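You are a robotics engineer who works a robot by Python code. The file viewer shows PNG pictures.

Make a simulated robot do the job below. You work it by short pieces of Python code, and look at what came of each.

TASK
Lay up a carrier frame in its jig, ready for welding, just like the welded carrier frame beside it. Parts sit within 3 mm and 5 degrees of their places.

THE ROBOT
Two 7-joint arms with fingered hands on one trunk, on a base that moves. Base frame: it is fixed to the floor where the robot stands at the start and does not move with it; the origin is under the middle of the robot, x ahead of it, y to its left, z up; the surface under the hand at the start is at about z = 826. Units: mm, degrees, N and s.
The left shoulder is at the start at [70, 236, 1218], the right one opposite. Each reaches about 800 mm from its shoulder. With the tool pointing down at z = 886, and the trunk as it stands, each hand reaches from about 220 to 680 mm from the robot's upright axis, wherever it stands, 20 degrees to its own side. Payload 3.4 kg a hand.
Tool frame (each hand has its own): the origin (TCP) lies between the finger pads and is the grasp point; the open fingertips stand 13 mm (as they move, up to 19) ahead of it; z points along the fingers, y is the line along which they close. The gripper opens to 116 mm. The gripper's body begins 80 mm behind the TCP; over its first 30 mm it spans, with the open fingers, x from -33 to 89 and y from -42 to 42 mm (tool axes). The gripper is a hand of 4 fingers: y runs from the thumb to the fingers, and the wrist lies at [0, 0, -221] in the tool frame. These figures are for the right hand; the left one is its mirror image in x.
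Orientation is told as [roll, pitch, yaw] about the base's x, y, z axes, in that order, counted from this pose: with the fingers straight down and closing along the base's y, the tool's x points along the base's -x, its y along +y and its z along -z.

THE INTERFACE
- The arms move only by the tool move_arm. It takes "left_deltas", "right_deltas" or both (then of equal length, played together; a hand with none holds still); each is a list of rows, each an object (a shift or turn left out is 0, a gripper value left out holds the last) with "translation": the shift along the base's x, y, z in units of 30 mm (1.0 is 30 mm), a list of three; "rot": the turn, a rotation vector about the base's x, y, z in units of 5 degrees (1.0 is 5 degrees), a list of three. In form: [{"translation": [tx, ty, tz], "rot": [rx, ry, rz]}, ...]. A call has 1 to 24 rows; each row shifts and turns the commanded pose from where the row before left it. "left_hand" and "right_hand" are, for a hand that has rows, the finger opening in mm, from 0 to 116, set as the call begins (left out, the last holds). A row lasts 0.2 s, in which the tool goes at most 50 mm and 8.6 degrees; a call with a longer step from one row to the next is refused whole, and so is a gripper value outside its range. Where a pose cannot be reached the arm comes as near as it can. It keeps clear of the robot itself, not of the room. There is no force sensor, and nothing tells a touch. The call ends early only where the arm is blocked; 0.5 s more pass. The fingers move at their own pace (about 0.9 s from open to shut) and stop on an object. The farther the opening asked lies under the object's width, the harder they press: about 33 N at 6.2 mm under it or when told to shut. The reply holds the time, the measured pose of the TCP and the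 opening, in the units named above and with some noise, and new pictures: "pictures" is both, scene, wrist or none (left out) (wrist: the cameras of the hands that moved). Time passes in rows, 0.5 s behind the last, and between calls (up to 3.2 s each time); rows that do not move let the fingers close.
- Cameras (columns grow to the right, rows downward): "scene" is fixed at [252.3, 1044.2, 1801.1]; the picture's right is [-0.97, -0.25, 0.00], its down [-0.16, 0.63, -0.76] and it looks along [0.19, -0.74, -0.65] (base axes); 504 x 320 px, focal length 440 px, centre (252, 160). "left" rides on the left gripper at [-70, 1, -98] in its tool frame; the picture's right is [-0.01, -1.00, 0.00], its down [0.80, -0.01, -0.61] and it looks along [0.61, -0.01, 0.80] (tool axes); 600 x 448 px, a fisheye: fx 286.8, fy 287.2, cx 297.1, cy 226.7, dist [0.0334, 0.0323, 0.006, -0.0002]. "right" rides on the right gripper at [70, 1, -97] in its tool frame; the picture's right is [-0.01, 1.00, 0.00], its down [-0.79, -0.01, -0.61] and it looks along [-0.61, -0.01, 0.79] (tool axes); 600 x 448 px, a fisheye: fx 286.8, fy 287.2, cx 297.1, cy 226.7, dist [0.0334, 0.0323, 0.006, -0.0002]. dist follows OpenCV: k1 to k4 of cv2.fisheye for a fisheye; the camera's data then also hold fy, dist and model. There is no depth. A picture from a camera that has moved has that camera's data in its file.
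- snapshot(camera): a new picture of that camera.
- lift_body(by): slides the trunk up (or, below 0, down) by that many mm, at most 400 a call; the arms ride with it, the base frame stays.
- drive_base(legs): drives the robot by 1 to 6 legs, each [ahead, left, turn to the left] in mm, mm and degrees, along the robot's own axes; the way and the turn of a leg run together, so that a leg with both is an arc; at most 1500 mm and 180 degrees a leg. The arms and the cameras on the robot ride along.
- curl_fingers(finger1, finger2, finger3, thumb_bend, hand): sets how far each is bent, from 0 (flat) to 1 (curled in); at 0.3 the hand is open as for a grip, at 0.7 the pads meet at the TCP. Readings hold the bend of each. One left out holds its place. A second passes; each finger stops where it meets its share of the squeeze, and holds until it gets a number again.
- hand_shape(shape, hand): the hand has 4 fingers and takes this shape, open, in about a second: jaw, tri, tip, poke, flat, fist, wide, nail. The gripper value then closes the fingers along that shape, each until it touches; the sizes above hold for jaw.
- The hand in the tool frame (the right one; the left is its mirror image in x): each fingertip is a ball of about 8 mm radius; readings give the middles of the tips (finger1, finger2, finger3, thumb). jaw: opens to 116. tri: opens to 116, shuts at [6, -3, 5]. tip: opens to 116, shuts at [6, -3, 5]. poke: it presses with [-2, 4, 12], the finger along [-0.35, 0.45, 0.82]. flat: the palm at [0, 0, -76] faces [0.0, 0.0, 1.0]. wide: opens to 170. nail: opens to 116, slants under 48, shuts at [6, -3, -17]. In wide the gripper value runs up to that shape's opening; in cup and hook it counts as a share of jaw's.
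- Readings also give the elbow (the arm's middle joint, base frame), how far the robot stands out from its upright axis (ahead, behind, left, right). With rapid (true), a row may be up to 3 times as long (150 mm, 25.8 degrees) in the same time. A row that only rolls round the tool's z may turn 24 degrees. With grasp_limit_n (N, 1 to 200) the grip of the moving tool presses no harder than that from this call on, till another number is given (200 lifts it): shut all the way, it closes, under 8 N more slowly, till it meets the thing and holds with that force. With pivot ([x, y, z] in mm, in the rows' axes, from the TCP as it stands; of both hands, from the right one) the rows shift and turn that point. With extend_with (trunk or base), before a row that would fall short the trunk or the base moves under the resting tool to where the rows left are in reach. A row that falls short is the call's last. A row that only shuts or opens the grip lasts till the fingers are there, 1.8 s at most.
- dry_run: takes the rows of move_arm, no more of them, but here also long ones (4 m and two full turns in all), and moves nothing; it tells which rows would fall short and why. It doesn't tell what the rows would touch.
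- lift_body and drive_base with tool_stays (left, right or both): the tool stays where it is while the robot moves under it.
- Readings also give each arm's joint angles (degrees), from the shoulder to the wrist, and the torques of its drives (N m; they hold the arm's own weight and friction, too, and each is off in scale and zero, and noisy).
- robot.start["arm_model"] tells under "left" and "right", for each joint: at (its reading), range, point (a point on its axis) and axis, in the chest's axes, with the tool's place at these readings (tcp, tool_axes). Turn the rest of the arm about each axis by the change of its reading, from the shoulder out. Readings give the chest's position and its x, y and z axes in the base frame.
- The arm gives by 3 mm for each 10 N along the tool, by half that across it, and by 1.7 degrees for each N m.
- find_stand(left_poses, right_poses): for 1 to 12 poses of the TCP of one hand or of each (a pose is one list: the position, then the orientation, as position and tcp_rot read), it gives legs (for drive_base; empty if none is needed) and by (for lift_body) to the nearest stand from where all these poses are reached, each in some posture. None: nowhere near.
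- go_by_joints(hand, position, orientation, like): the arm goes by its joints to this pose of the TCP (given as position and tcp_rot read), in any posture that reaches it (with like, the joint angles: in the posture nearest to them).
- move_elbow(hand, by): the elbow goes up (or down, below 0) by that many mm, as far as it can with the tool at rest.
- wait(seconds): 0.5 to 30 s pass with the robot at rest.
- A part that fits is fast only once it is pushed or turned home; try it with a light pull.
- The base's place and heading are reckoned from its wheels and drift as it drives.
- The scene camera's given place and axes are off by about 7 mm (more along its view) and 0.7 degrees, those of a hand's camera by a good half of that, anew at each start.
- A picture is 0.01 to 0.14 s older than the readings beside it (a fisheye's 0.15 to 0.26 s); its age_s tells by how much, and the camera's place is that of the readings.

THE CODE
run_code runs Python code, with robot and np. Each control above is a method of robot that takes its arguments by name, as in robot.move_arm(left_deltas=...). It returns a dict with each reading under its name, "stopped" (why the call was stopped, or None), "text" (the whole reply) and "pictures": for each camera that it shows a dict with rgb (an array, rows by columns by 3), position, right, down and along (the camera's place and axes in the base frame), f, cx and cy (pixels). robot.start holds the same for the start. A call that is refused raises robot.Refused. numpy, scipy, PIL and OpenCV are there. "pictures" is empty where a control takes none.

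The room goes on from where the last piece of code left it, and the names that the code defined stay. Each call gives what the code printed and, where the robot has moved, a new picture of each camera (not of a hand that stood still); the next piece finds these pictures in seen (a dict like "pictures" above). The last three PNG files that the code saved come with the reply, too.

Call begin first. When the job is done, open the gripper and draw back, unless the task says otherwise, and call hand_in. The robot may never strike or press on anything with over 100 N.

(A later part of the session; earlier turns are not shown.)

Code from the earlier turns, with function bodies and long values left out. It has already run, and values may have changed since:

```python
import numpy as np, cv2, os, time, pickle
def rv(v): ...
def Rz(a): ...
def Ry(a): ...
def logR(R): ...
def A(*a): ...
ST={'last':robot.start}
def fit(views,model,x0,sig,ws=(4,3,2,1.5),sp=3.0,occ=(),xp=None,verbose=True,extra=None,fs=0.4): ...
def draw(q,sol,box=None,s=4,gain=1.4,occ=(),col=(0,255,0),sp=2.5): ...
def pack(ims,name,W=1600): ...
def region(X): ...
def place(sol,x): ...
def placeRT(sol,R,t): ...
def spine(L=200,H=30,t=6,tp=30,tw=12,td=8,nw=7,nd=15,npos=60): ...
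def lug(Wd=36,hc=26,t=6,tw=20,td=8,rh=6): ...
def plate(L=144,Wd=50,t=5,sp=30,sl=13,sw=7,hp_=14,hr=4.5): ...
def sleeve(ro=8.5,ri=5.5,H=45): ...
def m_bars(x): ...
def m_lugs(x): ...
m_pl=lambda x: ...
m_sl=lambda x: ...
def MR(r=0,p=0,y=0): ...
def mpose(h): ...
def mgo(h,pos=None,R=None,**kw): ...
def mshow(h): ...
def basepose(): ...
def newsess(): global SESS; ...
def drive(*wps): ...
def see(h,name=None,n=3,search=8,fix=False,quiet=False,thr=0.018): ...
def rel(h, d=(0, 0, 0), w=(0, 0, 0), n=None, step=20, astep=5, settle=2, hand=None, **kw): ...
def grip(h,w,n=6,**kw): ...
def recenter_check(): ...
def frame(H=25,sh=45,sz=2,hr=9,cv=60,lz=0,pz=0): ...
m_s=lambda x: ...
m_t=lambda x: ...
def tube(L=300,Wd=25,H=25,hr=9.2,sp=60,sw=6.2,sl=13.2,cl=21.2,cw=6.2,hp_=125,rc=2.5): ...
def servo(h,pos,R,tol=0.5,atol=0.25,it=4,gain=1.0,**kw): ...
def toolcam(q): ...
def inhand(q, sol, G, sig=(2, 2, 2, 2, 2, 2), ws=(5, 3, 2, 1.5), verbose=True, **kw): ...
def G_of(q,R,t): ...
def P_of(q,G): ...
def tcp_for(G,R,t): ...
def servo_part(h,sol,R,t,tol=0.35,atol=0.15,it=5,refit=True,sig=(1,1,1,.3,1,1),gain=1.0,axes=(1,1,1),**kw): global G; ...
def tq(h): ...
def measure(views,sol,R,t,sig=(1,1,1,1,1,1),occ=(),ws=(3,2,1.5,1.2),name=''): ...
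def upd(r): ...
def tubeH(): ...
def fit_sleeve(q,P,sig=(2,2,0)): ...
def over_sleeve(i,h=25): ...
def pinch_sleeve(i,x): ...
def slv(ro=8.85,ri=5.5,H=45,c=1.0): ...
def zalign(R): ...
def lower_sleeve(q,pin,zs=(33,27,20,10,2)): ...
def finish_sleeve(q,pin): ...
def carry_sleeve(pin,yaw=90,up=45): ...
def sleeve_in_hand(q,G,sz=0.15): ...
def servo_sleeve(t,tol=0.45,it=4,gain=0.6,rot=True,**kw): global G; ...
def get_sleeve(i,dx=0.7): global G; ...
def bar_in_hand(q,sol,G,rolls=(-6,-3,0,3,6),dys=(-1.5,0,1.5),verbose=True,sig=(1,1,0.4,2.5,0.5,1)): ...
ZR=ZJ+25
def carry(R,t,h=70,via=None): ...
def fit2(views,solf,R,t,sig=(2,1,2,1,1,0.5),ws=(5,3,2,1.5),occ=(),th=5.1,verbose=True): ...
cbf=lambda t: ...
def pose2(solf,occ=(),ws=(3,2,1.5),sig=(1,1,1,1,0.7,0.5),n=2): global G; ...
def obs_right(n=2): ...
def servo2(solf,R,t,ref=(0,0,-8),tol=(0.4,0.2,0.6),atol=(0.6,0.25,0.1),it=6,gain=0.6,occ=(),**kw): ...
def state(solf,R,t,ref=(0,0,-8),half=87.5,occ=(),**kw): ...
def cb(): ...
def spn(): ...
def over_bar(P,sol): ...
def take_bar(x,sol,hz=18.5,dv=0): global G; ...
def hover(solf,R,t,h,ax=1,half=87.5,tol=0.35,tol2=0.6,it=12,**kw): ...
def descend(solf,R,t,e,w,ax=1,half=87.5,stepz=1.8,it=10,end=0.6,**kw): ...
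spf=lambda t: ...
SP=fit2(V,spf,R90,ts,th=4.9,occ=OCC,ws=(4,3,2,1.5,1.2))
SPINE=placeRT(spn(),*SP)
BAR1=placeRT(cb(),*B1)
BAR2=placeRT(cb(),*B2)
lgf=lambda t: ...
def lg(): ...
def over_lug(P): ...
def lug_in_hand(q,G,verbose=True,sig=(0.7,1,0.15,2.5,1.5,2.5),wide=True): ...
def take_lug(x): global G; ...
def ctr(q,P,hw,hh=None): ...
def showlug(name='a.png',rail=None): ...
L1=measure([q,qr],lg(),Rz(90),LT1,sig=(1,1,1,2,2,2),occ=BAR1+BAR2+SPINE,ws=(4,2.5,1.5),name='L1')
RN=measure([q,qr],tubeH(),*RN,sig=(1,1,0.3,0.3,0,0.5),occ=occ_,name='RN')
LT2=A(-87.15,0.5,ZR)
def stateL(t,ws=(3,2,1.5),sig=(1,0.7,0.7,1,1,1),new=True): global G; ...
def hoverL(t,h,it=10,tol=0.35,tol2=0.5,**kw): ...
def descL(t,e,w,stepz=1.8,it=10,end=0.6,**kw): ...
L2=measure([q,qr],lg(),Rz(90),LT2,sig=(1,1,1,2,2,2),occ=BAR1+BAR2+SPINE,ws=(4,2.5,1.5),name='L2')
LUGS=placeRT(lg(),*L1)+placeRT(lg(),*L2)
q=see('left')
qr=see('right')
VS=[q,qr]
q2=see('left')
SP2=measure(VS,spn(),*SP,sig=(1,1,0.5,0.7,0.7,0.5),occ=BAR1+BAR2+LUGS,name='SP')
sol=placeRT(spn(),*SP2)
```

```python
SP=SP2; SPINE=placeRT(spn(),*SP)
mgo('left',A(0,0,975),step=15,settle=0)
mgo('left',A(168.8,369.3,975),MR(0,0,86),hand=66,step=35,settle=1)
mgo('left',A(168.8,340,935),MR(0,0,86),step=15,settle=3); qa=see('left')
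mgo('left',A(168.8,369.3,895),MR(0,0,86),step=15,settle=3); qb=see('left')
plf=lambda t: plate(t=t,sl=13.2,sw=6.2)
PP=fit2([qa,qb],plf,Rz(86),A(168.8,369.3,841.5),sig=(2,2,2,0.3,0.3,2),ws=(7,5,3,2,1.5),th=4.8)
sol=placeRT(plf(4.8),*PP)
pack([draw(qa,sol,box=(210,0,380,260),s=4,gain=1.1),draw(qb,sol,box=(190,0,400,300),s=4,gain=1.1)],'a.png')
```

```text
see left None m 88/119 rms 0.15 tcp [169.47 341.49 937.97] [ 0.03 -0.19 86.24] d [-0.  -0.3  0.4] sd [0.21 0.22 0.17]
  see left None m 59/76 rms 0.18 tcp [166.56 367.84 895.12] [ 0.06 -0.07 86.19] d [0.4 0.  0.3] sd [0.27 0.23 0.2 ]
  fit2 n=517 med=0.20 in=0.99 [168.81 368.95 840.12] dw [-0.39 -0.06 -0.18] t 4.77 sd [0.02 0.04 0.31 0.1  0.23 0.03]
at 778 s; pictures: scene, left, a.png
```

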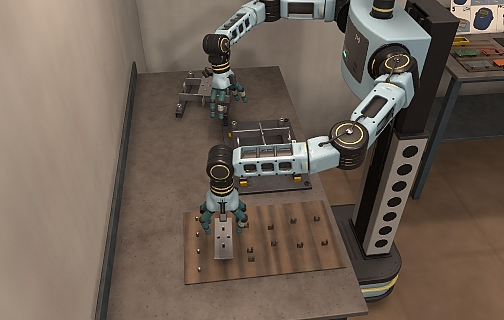

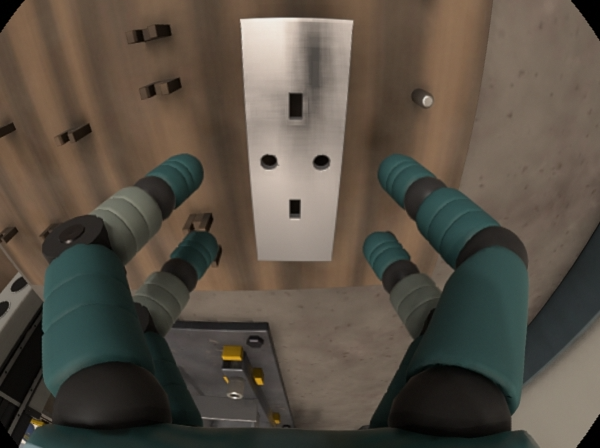

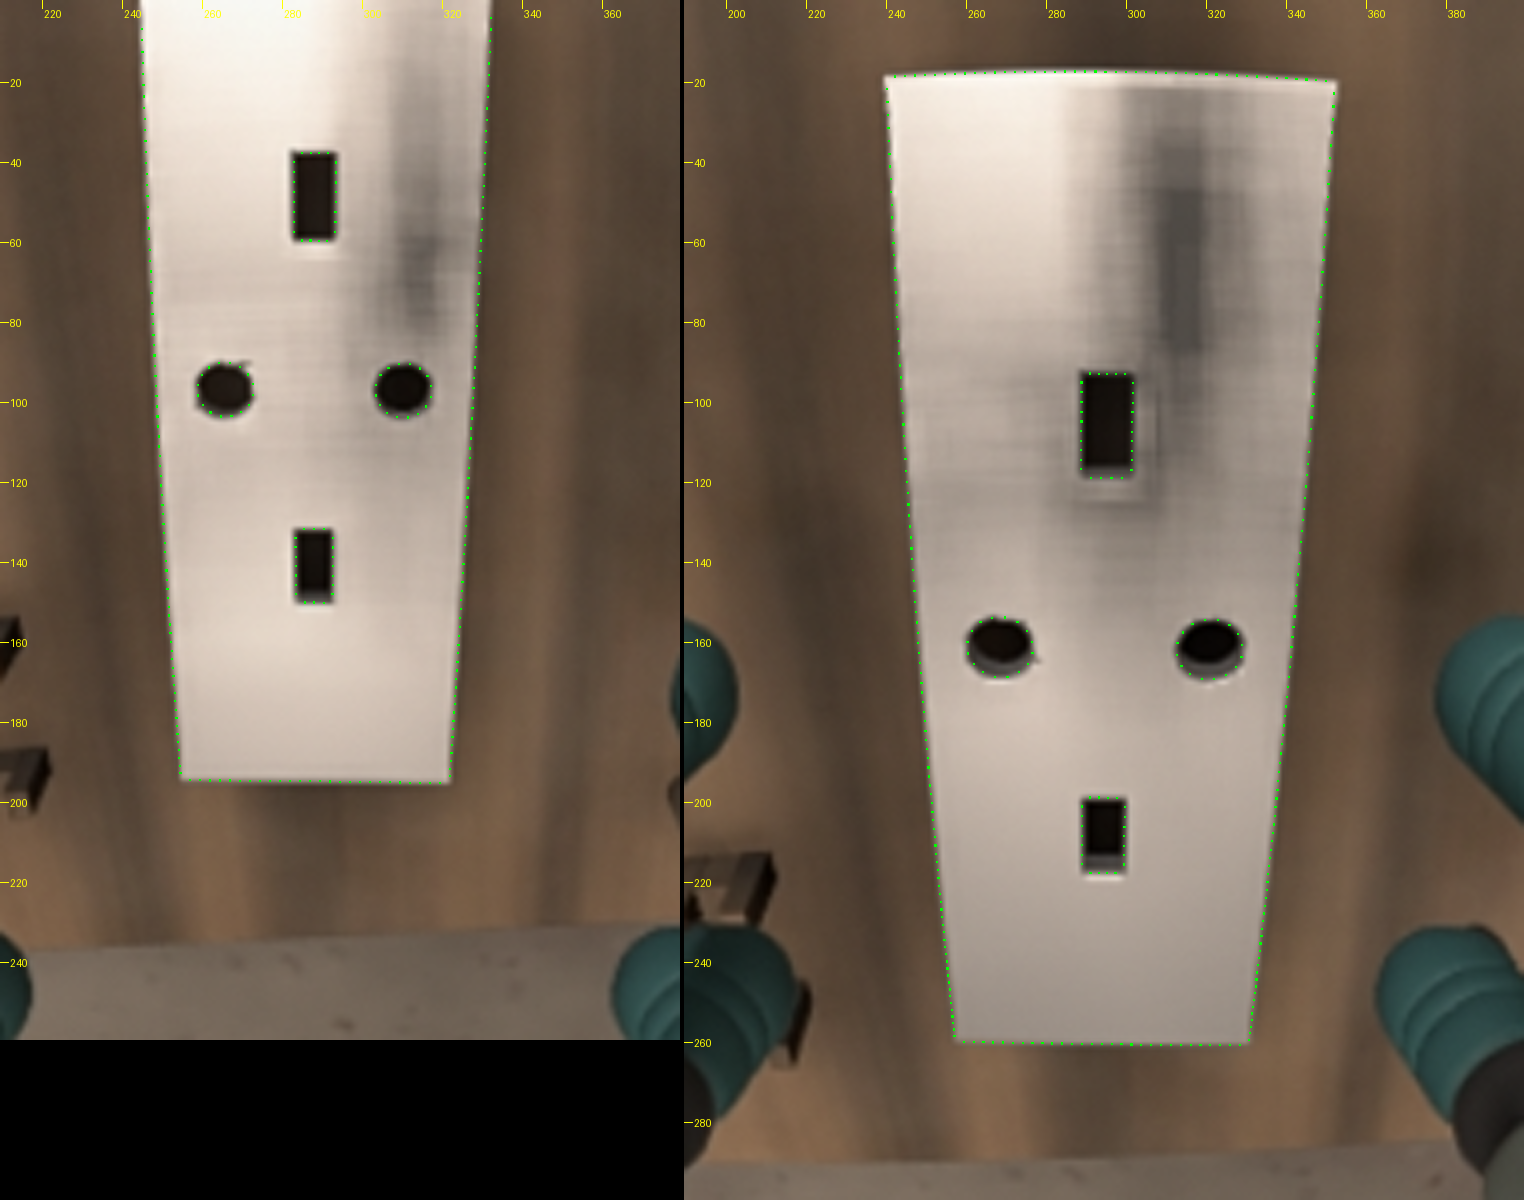

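```python
mgo('left',A(168.8,385,872),MR(0,0,85.8),step=10,settle=3); qc=see('left')
mgo('left',A(168.8,369,868),MR(0,0,85.8),step=10,settle=3); qd=see('left')
def m_p(x): return placeRT(plate(L=x[6],Wd=x[7],t=4.9,sp=x[8],sl=x[9],sw=x[10],hp_=x[11],hr=x[12]),rv(x[3:6])@Rz(86),x[:3])
x0=np.r_[PP[1],0,0,-0.18,144,50,30,13.2,6.2,14,4.5]
xa=fit([qa,qb,qc,qd],m_p,x0,[2,2,2,0.3,0.3,1,2,1,1,1,1,1,1],ws=(4,3,2,1.5))
xb=fit([qa,qb,qc,qd],m_p,x0,[2,2,2,0.3,0.3,1,2,1,0,1,1,1,1],ws=(4,3,2,1.5))
for qq in (qa,qb,qc,qd):
    x_=fit([qq],m_p,np.r_[xb[:8],xb[8:]],[2,2,2,0.3,0.3,1,0,0,0,0,0,0,0],ws=(4,3,2,1.5),verbose=False); print(x_[:6],qq['nm'])
```

```text
see left None m 32/42 rms 0.11 tcp [170.09 385.72 871.04] [ 0.09  0.05 85.68] d [ 0.9 -0.3 -0.8] sd [0.36 0.3  0.3 ]
  see left None m 34/42 rms 0.14 tcp [171.23 368.32 867.95] [ 0.09 -0.07 85.65] d [ 1.7  0.  -0.3] sd [0.35 0.29 0.27]
fit n=1198 med=0.13 in=0.96 x [168.83 368.91 840.16  -0.1   -0.07  -0.19 144.34  49.74  30.15  13.3    6.41  14.06   4.6 ] sd [0.02 0.07 0.14 0.06 0.15 0.02 0.16 0.06 0.06 0.1  0.06 0.05 0.03]
fit n=1198 med=0.14 in=0.96 x [168.84 369.   840.31  -0.13  -0.07  -0.18 144.14  49.68  30.    13.26   6.4   14.04   4.59] sd [0.02 0.06 0.13 0.06 0.15 0.02 0.14 0.06 0.   0.1  0.06 0.05 0.03]
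[168.72 368.94 840.35  -0.19  -0.16  -0.13] 88
[168.88 368.95 840.3   -0.1    0.06  -0.17] 59
[168.81 368.94 840.24  -0.19  -0.04  -0.17] 32
[168.88 369.05 840.3   -0.1   -0.05  -0.19] 34
at 781 s; pictures: scene, left
```

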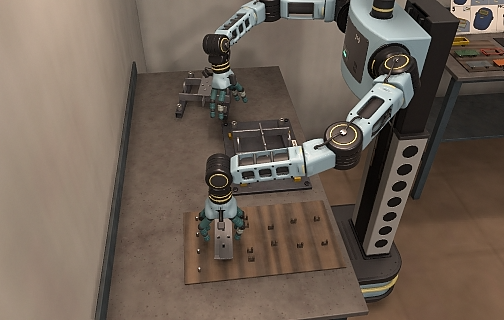

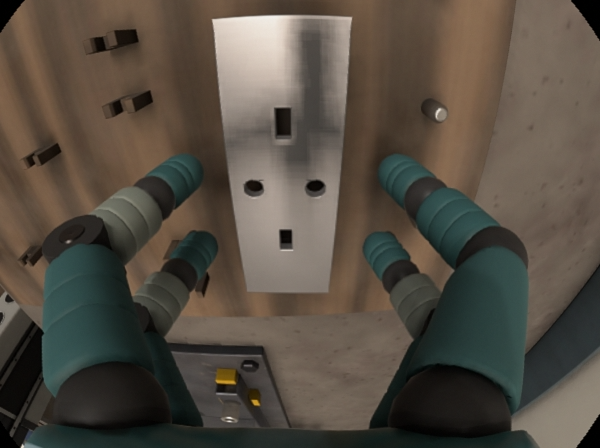

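```python
plm=lambda t=4.9: plate(L=144.1,Wd=49.7,t=t,sp=30,sl=13.25,sw=6.4,hp_=14.04,hr=4.6)
PP=(rv(xb[3:6])@Rz(86),xb[:3].copy())
print(qd['tips'],qd['w'])
def plate_in_hand(q,G,sig=(2,2,1,1.5,1.5,2),ws=(5,3,2,1.5),verbose=True):
    tc=toolcam(q); 
    G2=inhand(q,plm(),G,sig=sig,ws=ws,verbose=False)
    if verbose: print('  inhand %d %.2f %.2f'%ST['fit'],G2[1],'rot',logR(G2[0]@Ry(180)),'sd',ST['sd'])
    return G2
GD=(Ry(180),A(0,0,6.6))
q=qd; G=plate_in_hand(q,G_of(q,*PP))
for k in range(6):
    e=q['TR']@(G[1]-GD[1]); w=q['TR']@logR(G[0]@GD[0].T); print('err',e,w)
    if k>0 and abs(e).max()<0.6 and abs(w).max()<0.5: break
    if k==0: rel('left',e*A(1,1,0)+A(0,0,e[2]+3),w*(abs(w)>0.3),step=4,settle=3)
    else: rel('left',e*np.where(abs(e)>1.5,0.8,0.5),w*0.6*(abs(w)>0.4),step=2,settle=3)
    q=see('left',n=2,quiet=True); G=plate_in_hand(q,G_of(q,*PP),ws=(8,6,4,2.5,1.5))
pack([draw(toolcam(q),placeRT(plm(),*G),box=(150,0,450,340),s=3,gain=1.2)],'a.png')
```

```text
[[-19.4, 39.7, 4.0], [19.3, 40.8, 3.8], [18.5, -40.1, 4.8], [-18.5, -41.0, 5.2]] 64.5
  inhand 337 0.09 0.99 [-0.53  2.35 27.66] rot [ 0.15  0.19 -0.15] sd [0.03 0.02 0.07 0.28 0.08 0.03]
err [ -2.34   0.74 -21.06] [-0.2  -0.13  0.15]
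  inhand 369 0.15 0.97 [0.34 0.02 8.62] rot [ 0.23  0.2  -0.09] sd [0.02 0.02 0.05 0.23 0.06 0.03]
err [-0.04 -0.34 -2.02] [-0.21 -0.21  0.09]
  inhand 376 0.14 0.97 [-0.57 -0.5   7.54] rot [-0.05  0.25 -0.14] sd [0.02 0.02 0.05 0.22 0.06 0.03]
err [ 0.54  0.53 -0.94] [-0.24  0.07  0.14]
  inhand 378 0.15 0.96 [-0.32 -1.26  6.26] rot [ 0.12  0.23 -0.12] sd [0.02 0.02 0.05 0.24 0.06 0.03]
err [1.28 0.22 0.34] [-0.24 -0.1   0.12]
  inhand 378 0.15 0.95 [-0.12  0.04  5.98] rot [-0.05  0.13 -0.08] sd [0.02 0.02 0.05 0.22 0.06 0.03]
err [-0.03  0.12  0.62] [-0.13  0.06  0.08]
  inhand 378 0.16 0.96 [-0.12  0.07  5.99] rot [-0.13  0.11 -0.11] sd [0.02 0.02 0.05 0.22 0.06 0.03]
err [-0.06  0.13  0.61] [-0.1   0.13  0.11]
  inhand 380 0.15 0.96 [-1.66  0.18  6.56] rot [ 0.04  0.2  -0.15] sd [0.02 0.02 0.05 0.22 0.06 0.02]
at 787 s; pictures: scene, left, a.png
```

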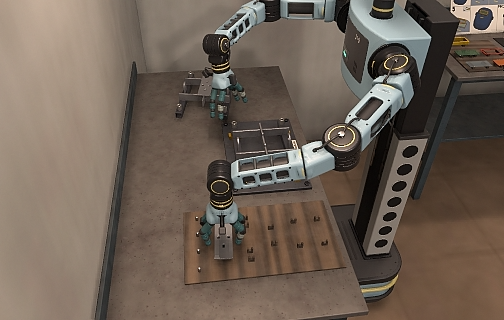

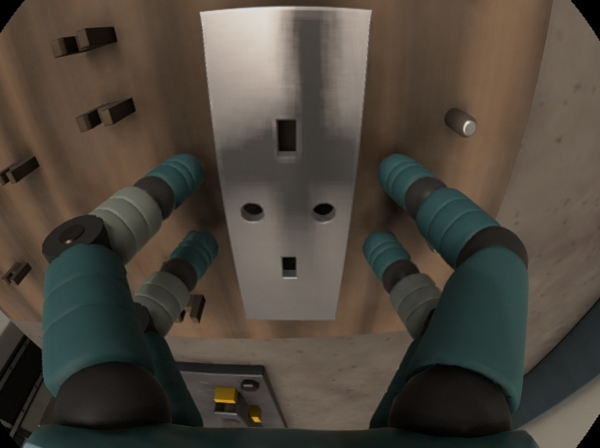

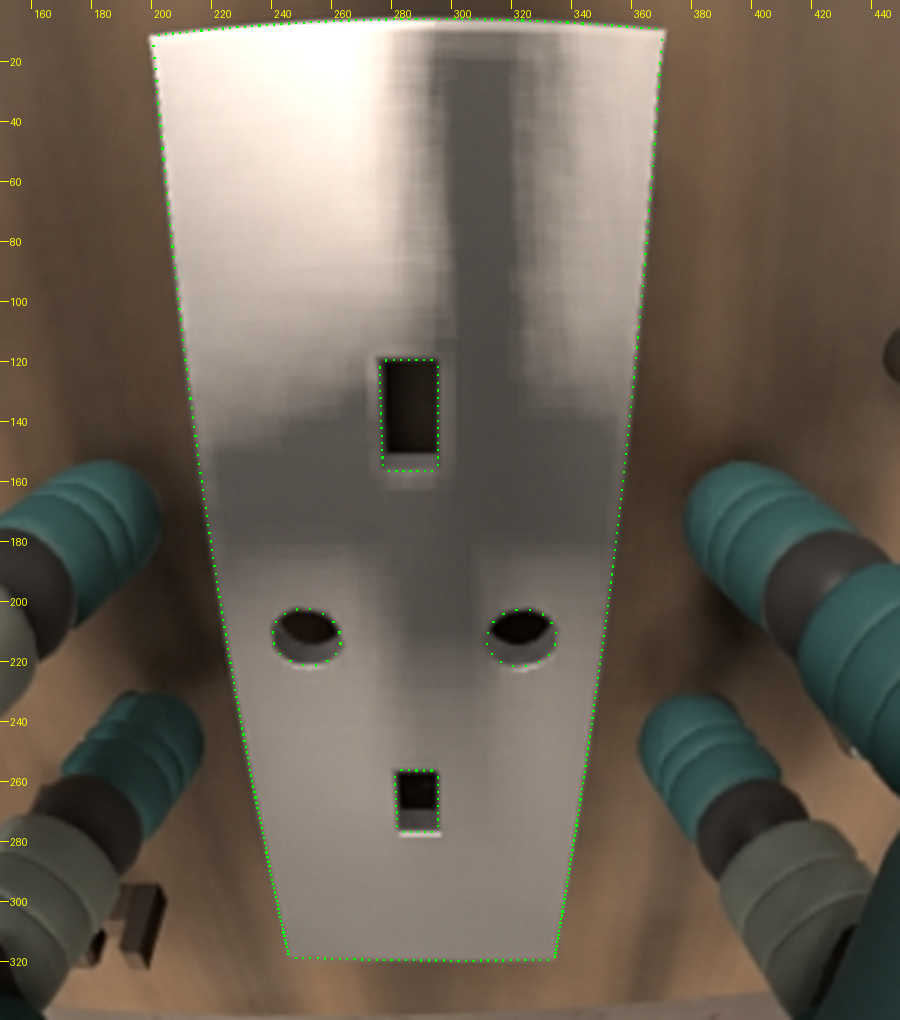

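```python
rel('left',(-1.0,0.5,0),settle=3)
q=see('left',n=2,quiet=True); G=plate_in_hand(q,G_of(q,*PP),ws=(8,6,4,2.5,1.5))
print(tq('left'))
grip('left',40,n=8,grasp_limit_n=28)
q=see('left',n=2,quiet=True); G=plate_in_hand(q,G,ws=(8,6,4,2.5,1.5))
rel('left',(0,0,10),step=2,settle=2)
q=see('left',n=2,quiet=True); G=plate_in_hand(q,G,ws=(8,6,4,2.5,1.5)); print(q['T'],q['w'],tq('left'))
pack([draw(toolcam(q),placeRT(plm(),*G),box=(150,0,450,340),s=3,gain=1.2)],'a.png')
```

```text
inhand 379 0.15 0.97 [-1.37 -1.76  7.19] rot [ 0.17  0.25 -0.12] sd [0.02 0.02 0.05 0.24 0.06 0.03]
[12.64  3.16  4.4   1.2  -0.03 -0.05 -0.05]
  grip left 45.2 [[-18.7, 30.9, 4.0], [18.6, 30.0, 4.2], [18.1, -29.3, 4.4], [-18.6, -29.7, 3.4]]
  inhand 300 0.12 0.94 [-1.34 -0.16  6.59] rot [ 0.74  0.15 -0.37] sd [0.02 0.02 0.05 0.22 0.06 0.03]
  inhand 298 0.11 0.94 [-1.33 -0.13  6.68] rot [ 0.51  0.02 -0.32] sd [0.02 0.02 0.05 0.22 0.06 0.03]
[166.26 368.7  858.13] 45.2 [14.56  2.81  5.09  1.28 -0.02 -0.09 -0.08]
at 792 s; pictures: scene, left, a.png
```

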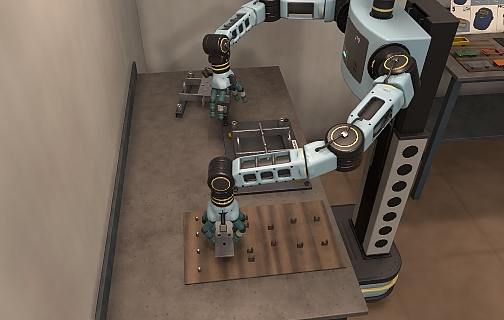

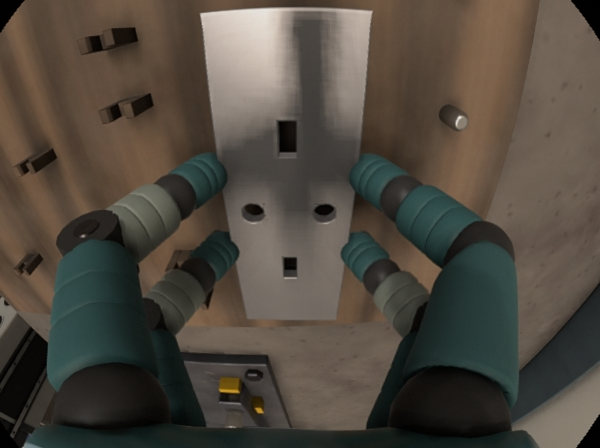

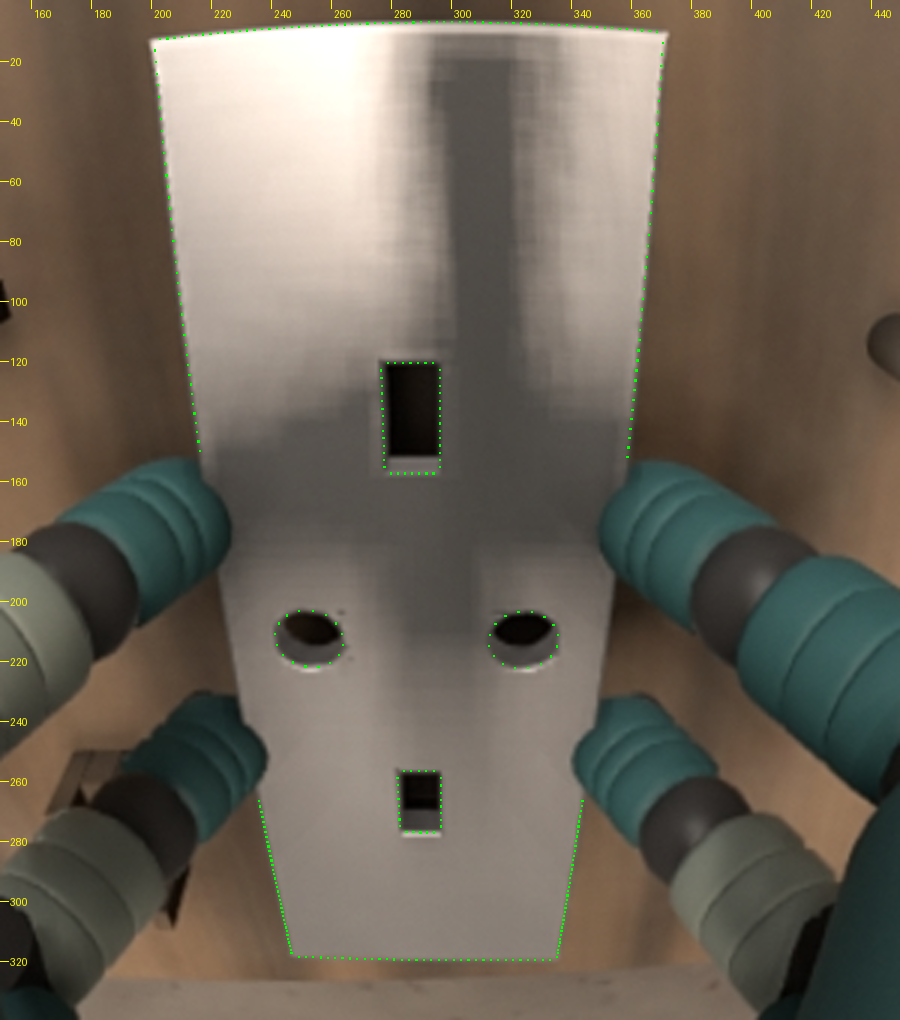

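```python
rel('left',(0,0,20),step=4,settle=2)
q=see('left',n=2,quiet=True); G0=G; G=plate_in_hand(q,G); assert np.linalg.norm(G[1]-G0[1])<1
PT=A(-0.15,0.95,ZR+29.8); PR=Rz(89.43)
Tt,Rt=tcp_for(G,PR,PT); print(Tt)
p,_=mpose('left'); mgo('left',A(p[0],p[1],955),step=8,settle=1)
q=see('left',n=2,quiet=True); G=plate_in_hand(q,G); assert np.linalg.norm(G[1]-G0[1])<1
mgo('left',Tt+A(0,0,60),Rt,step=12,astep=3,settle=2)
q=see('left'); G=plate_in_hand(q,G)
```

```text
inhand 297 0.13 0.94 [-1.32 -0.14  6.78] rot [ 0.55 -0.02 -0.34] sd [0.02 0.02 0.05 0.24 0.06 0.03]
[ -0.24  -0.37 894.35]
  inhand 299 0.14 0.93 [-1.34 -0.14  6.91] rot [ 0.13  0.16 -0.3 ] sd [0.02 0.02 0.05 0.22 0.06 0.03]
  see left None m 84/138 rms 0.14 tcp [ -2.55   0.73 953.45] [ 0.34 -0.22 89.08] d [0.7 1.7 0.4] sd [0.17 0.23 0.23]
  inhand 281 0.26 0.82 [-1.23 -0.35  6.6 ] rot [-1.16  0.23 -0.29] sd [0.03 0.02 0.07 0.34 0.08 0.03]
at 805 s; pictures: scene, left
```

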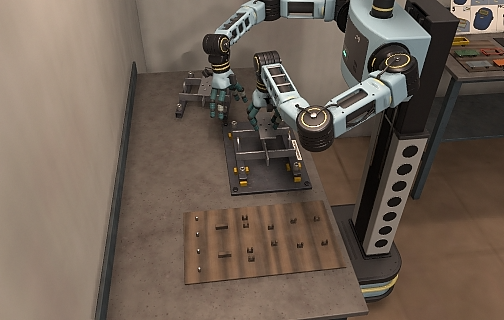

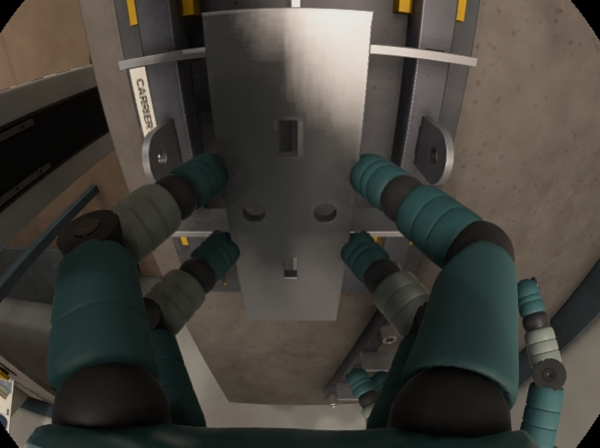

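```python
def stateP(ws=(3,2,1.5),sig=(1,1,0.5,0.5,0.5,0.5),new=True):
    global G
    if new: q=see('left',n=2,quiet=True); qr=obs_right(2)
    else: q,qr=ST['qq']
    Rp,tp=fit2([q,qr],plm,*P_of(q,G),sig=sig,ws=ws,th=4.9,verbose=False); G=G_of(q,Rp,tp); ST['qq']=(q,qr)
    e=PT-tp; w=logR(PR@Rp.T); E=[(PT+PR@A(s*30,0,0))-(tp+Rp@A(s*30,0,0)) for s in (-1,1)]
    print('  fit %d %.2f %.2f'%ST['fit'],'e',e,'w',w,'eu',np.round([E[0][0],E[1][0]],2),'G',G[1],logR(G[0]@Ry(180)),'tcpz %.2f'%q['T'][2],'nm',q['nm'],tq('left')[[0,2]])
    return e,w
def showP():
    q,qr=ST['qq']; R,t=P_of(q,G); sol=placeRT(plm(),R,t)
    a=draw(q,sol+SPINE,box=(250,0,330,300),s=4,gain=1.8); b=draw(qr,sol+SPINE,box=ctr(qr,A(0,0,890),70,70),s=8,gain=2,occ=BAR1+BAR2)
    pack([a,b],'a.png')
Tt,Rt=tcp_for(G,PR,PT)
rel('left',Tt+A(0,0,20)-q['T'],step=6,settle=3)
e,w=stateP(ws=(4,3,2,1.5)); showP()
```

```text
fit 394 0.28 0.85 e [ -0.28   0.95 -20.73] w [ 0.14 -1.2   0.05] eu [-0.26 -0.31] G [-1.29 -0.34  6.61] [-0.84  0.34 -0.26] tcpz 914.91 nm 78 [11.46  6.56]
at 807 s; pictures: scene, left, a.png
```

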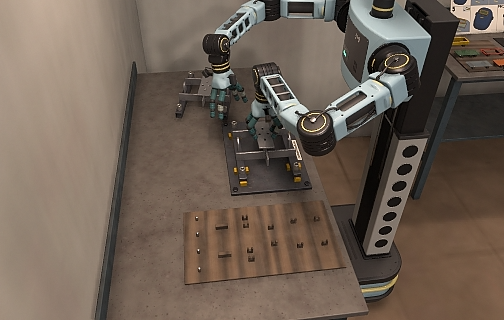

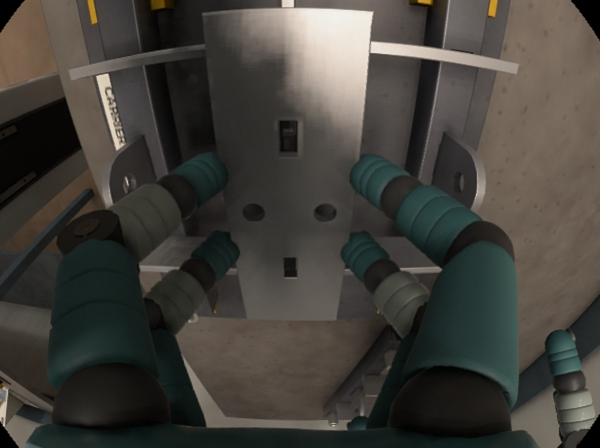

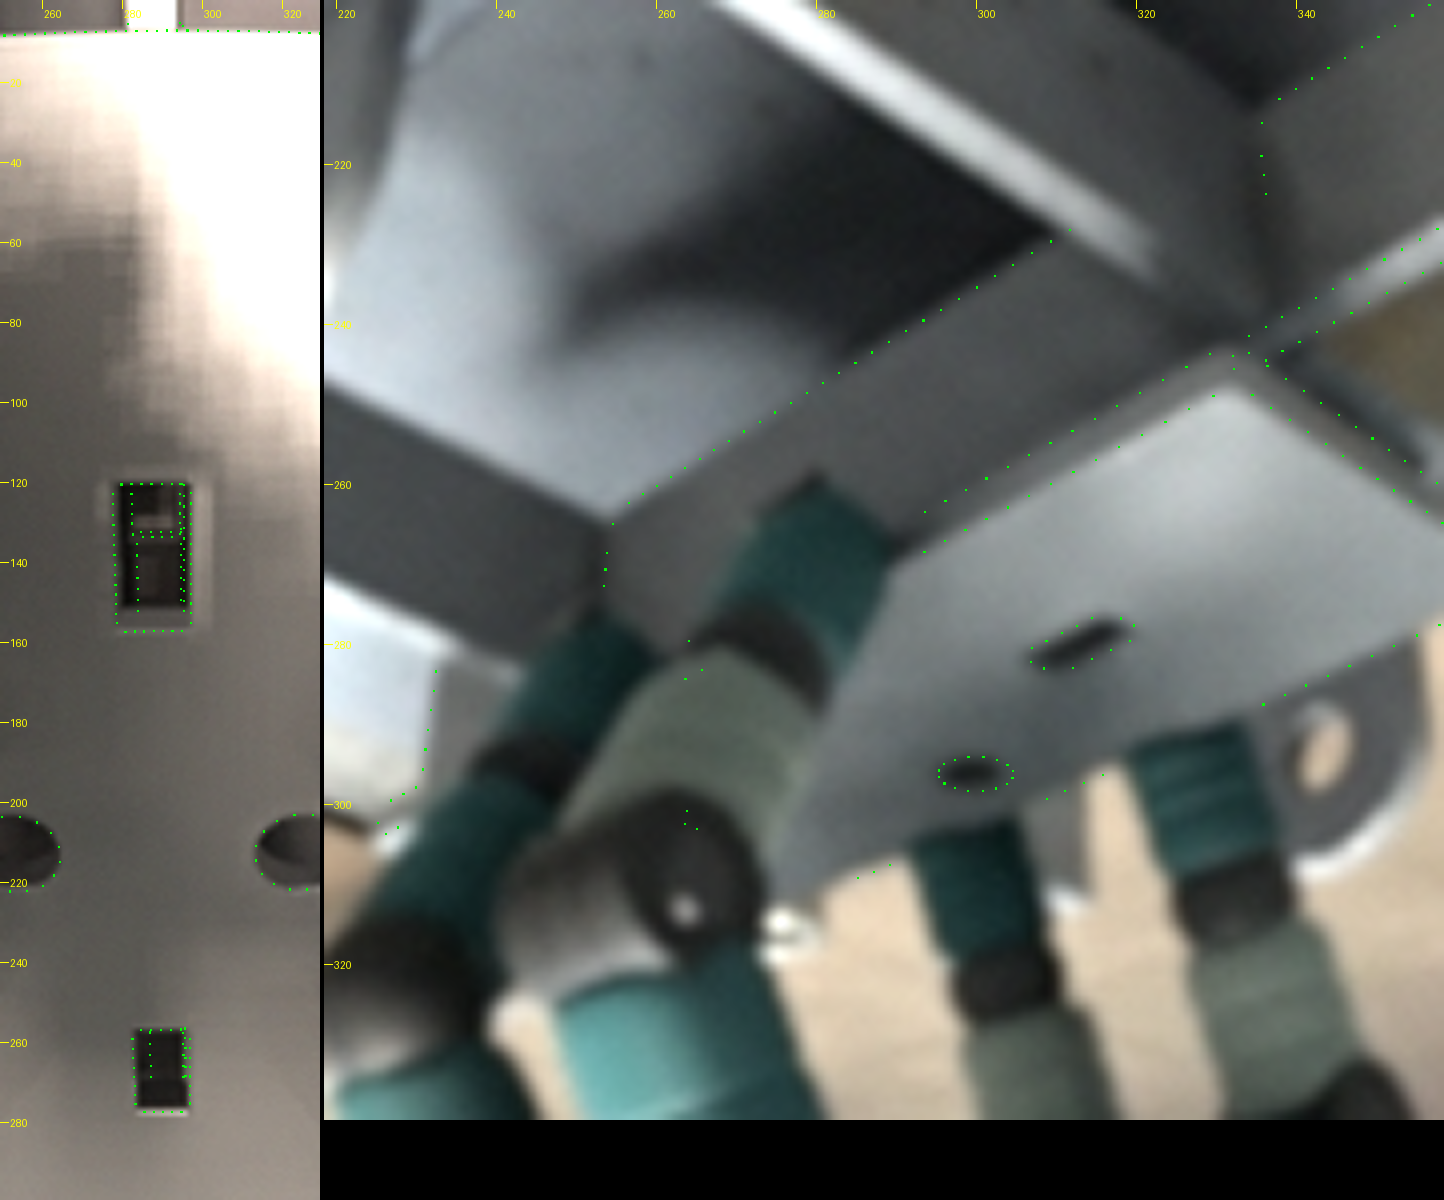

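```python
def hoverP(h,it=10,tol=0.35,tol2=0.5,**kw):
    for k in range(it):
        e,w=stateP(**kw); dz=e[2]+h
        if abs(e[0])+abs(np.radians(w[2]))*30<tol+0.05 and abs(e[1])<tol2 and abs(dz)<0.8 and abs(w[0])<0.4 and abs(w[1])<1.0: return e,w,True
        d=A(e[0],e[1],dz); d=d*np.where(abs(d)>1.5,0.8,0.45); w2=w*0.6*(abs(w)>A(0.3,0.7,0.2))
        rel('left',d,w2,settle=3)
    return e,w,False
rel('left',(-0.2,0.6,-7),(0,-0.8,0),step=3,settle=3)
e,w,ok=hoverP(10); print(ok); showP()
```

```text
fit 392 0.26 0.87 e [ -1.7   -0.03 -13.9 ] w [ 0.41 -0.64  0.36] eu [-1.51 -1.88] G [-1.25 -0.68  6.49] [-1.    0.47  0.06] tcpz 907.96 nm 75 [11.83  6.31]
  fit 390 0.24 0.88 e [ -0.96   0.52 -10.44] w [ 0.07 -0.15  0.4 ] eu [-0.75 -1.17] G [-1.26 -0.68  6.44] [-0.99  0.5   0.07] tcpz 904.44 nm 71 [12.13  6.35]
  fit 391 0.25 0.89 e [-0.06  0.32 -9.21] w [ 0.03 -0.25 -0.11] eu [-0.12 -0.01] G [-1.27 -0.68  6.43] [-1.    0.48  0.06] tcpz 903.19 nm 70 [11.75  6.37]
True
at 810 s; pictures: scene, left, a.png
```

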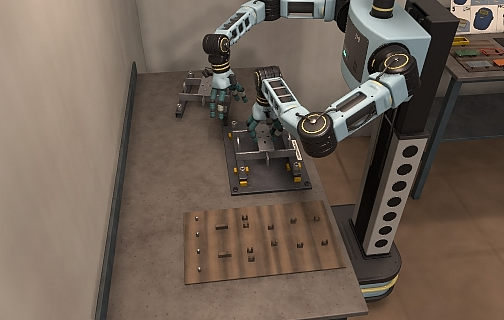

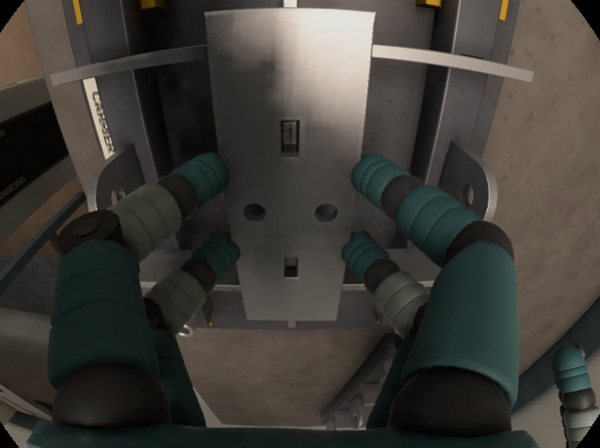

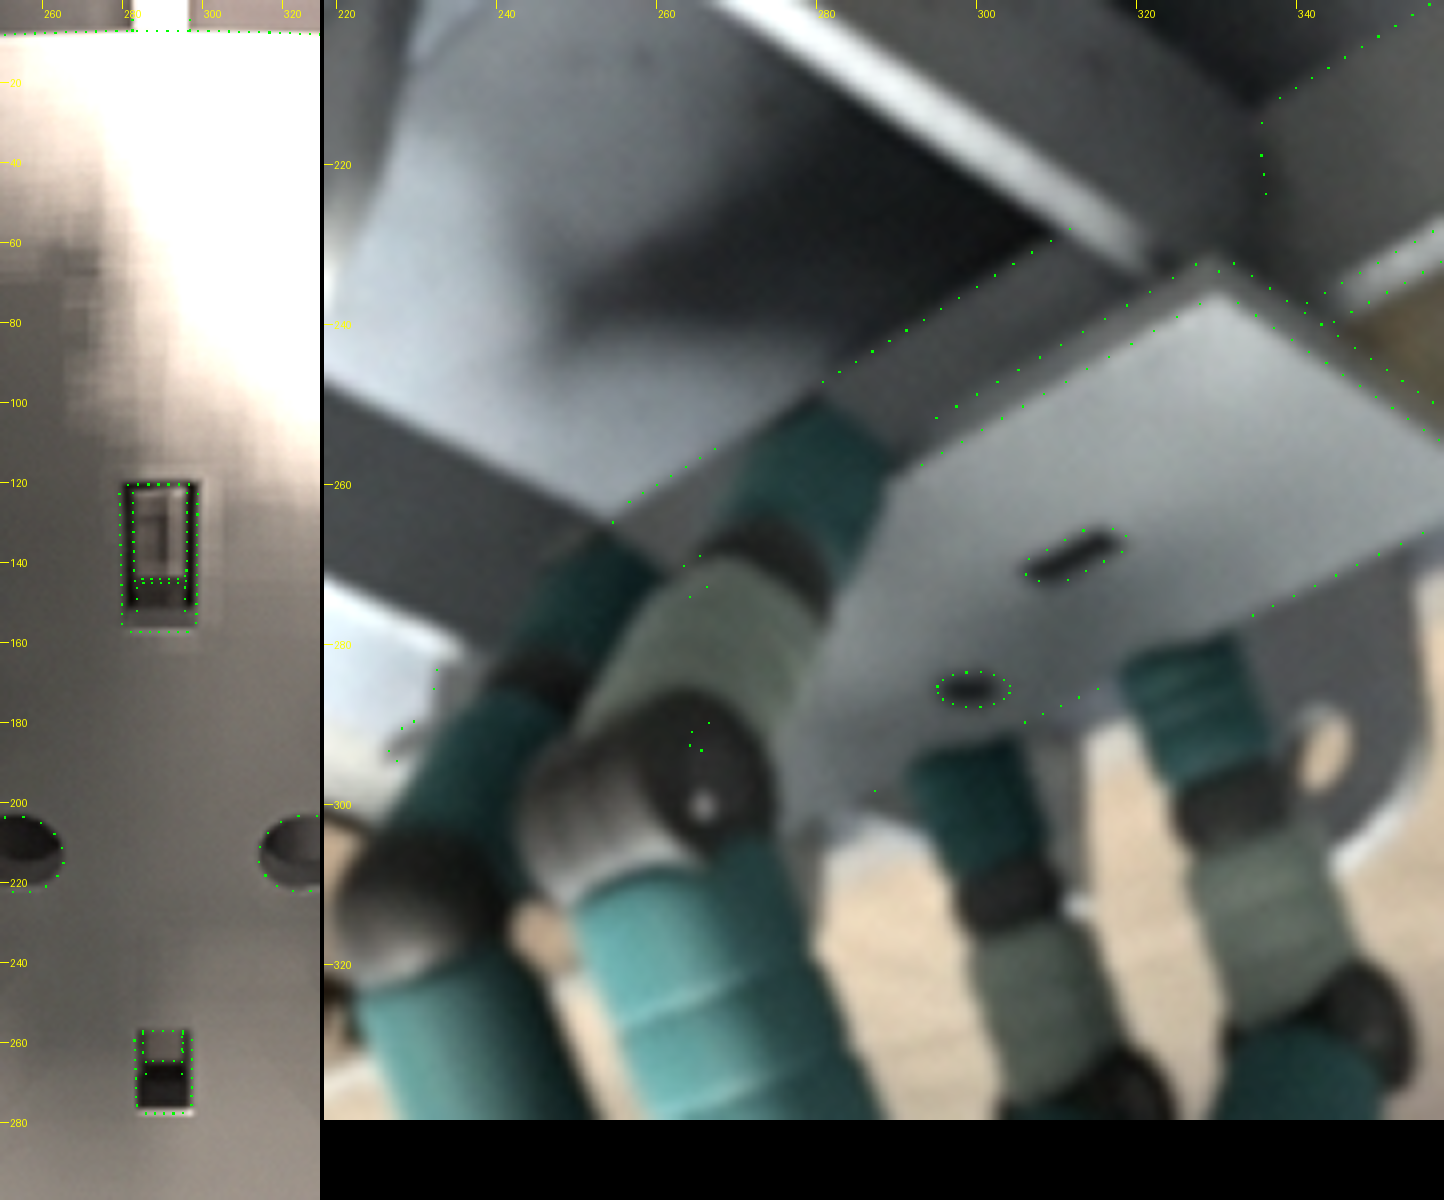

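```python
def descP(e,w,stepz=1.8,it=10,end=0.6,**kw):
    cmd=e[2]; g0=G[1][2]
    for k in range(it):
        if -e[2]<end: return e,w,True
        if abs(w[0])>1.0 or abs(w[1])>2.5 or cmd-e[2]>2.0 or g0-G[1][2]>0.8: print('  stalled'); return e,w,False
        dz=max(-stepz,e[2]); cmd-=dz; d=A(0.4*e[0],0.4*e[1],dz)
        if abs(e[0])<0.25: d[0]=0
        rel('left',d,step=1,settle=3); e,w=stateP(**kw)
    return e,w,False
e,w,ok=descP(e,w,it=4); print(ok); showP()
```

```text
fit 393 0.26 0.91 e [-0.29 -0.03 -7.75] w [ 0.05 -0.23 -0.11] eu [-0.35 -0.23] G [-1.27 -0.68  6.47] [-0.98  0.49  0.07] tcpz 901.77 nm 70 [11.69  6.48]
  fit 387 0.22 0.87 e [ 0.14 -0.38 -6.4 ] w [ 0.11 -0.43 -0.1 ] eu [0.08 0.19] G [-1.22 -0.7   6.37] [-1.18  0.54  0.09] tcpz 900.32 nm 69 [11.24  5.86]
  fit 379 0.23 0.90 e [-0.23 -0.39 -3.81] w [ 0.1  -0.27 -0.07] eu [-0.27 -0.19] G [-1.21 -0.71  6.41] [-1.05  0.52  0.1 ] tcpz 897.78 nm 65 [11.47  6.06]
  fit 387 0.26 0.87 e [-0.3  -0.26 -2.47] w [ 0.04 -0.23 -0.1 ] eu [-0.36 -0.25] G [-1.25 -0.71  6.47] [-1.    0.51  0.09] tcpz 896.50 nm 64 [11.76  6.17]
False
at 815 s; pictures: scene, left, a.png
```

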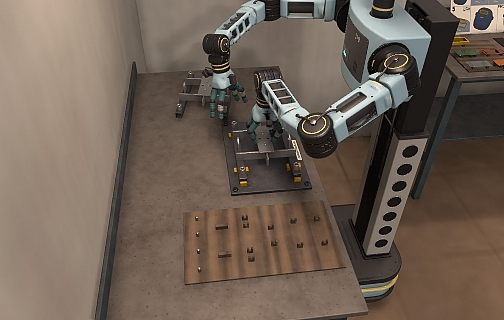

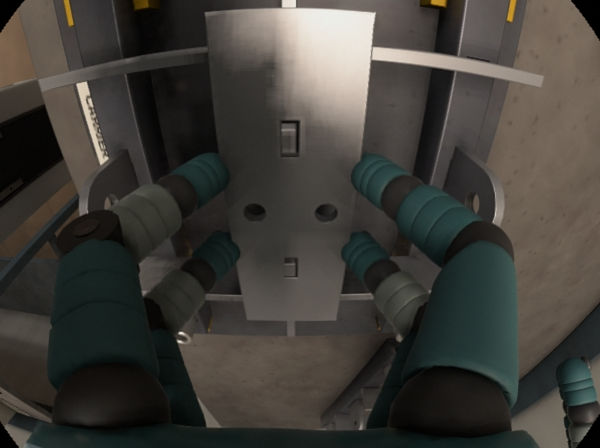

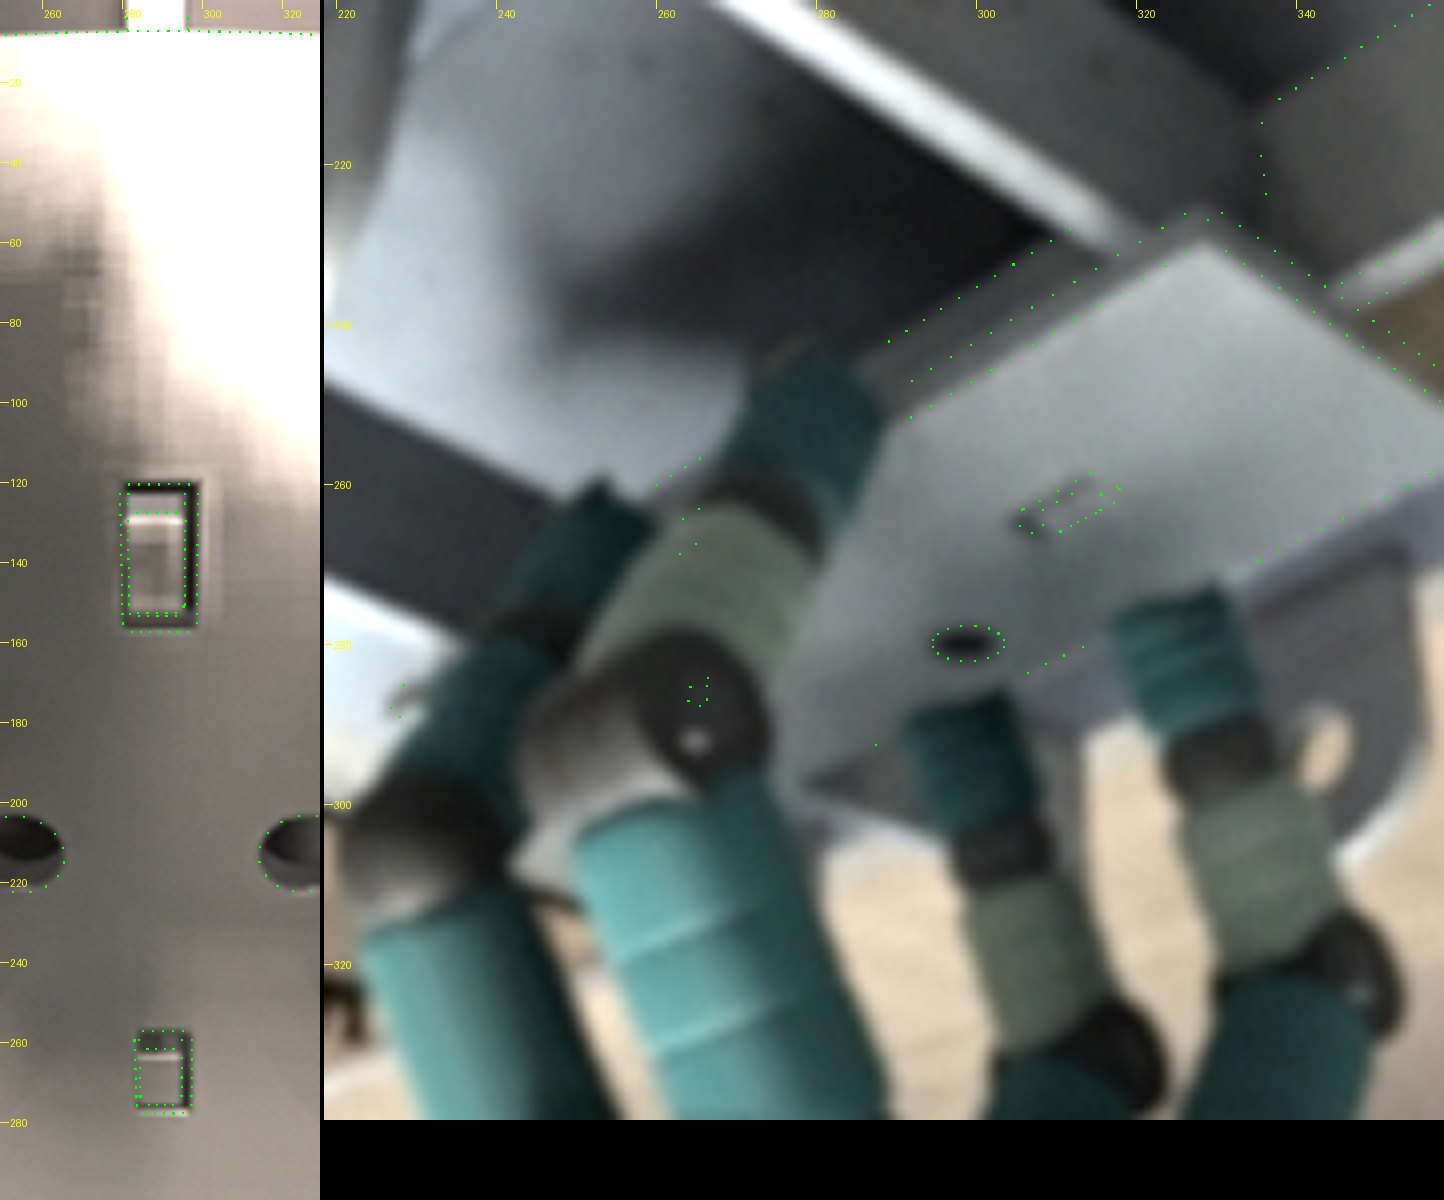

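```python
e,w,ok=descP(e,w,it=4,stepz=1.3,end=0.35); print(ok); showP()
```

```text
fit 383 0.28 0.86 e [ 0.75 -0.27 -1.23] w [ 0.05 -0.44 -0.11] eu [0.7  0.81] G [-1.22 -0.74  6.4 ] [-1.24  0.53  0.09] tcpz 895.18 nm 64 [11.44  6.12]
  fit 384 0.28 0.84 e [ 0.55 -0.35 -0.48] w [ 0.12 -0.62 -0.07] eu [0.51 0.59] G [-1.1  -0.74  6.26] [-1.39  0.54  0.11] tcpz 894.29 nm 64 [11.24  5.44]
  fit 385 0.28 0.85 e [ 0.62 -0.17 -0.6 ] w [ 0.11 -1.08 -0.11] eu [0.56 0.68] G [-1.08 -0.75  6.27] [-1.82  0.58  0.11] tcpz 894.43 nm 66 [11.27  5.53]
  fit 383 0.26 0.84 e [ 0.56 -0.31 -0.38] w [ 0.11 -1.3  -0.05] eu [0.53 0.59] G [-1.14 -0.8   6.17] [-2.    0.57  0.15] tcpz 894.10 nm 56 [10.69  5.24]
False
at 819 s; pictures: scene, a.png
```

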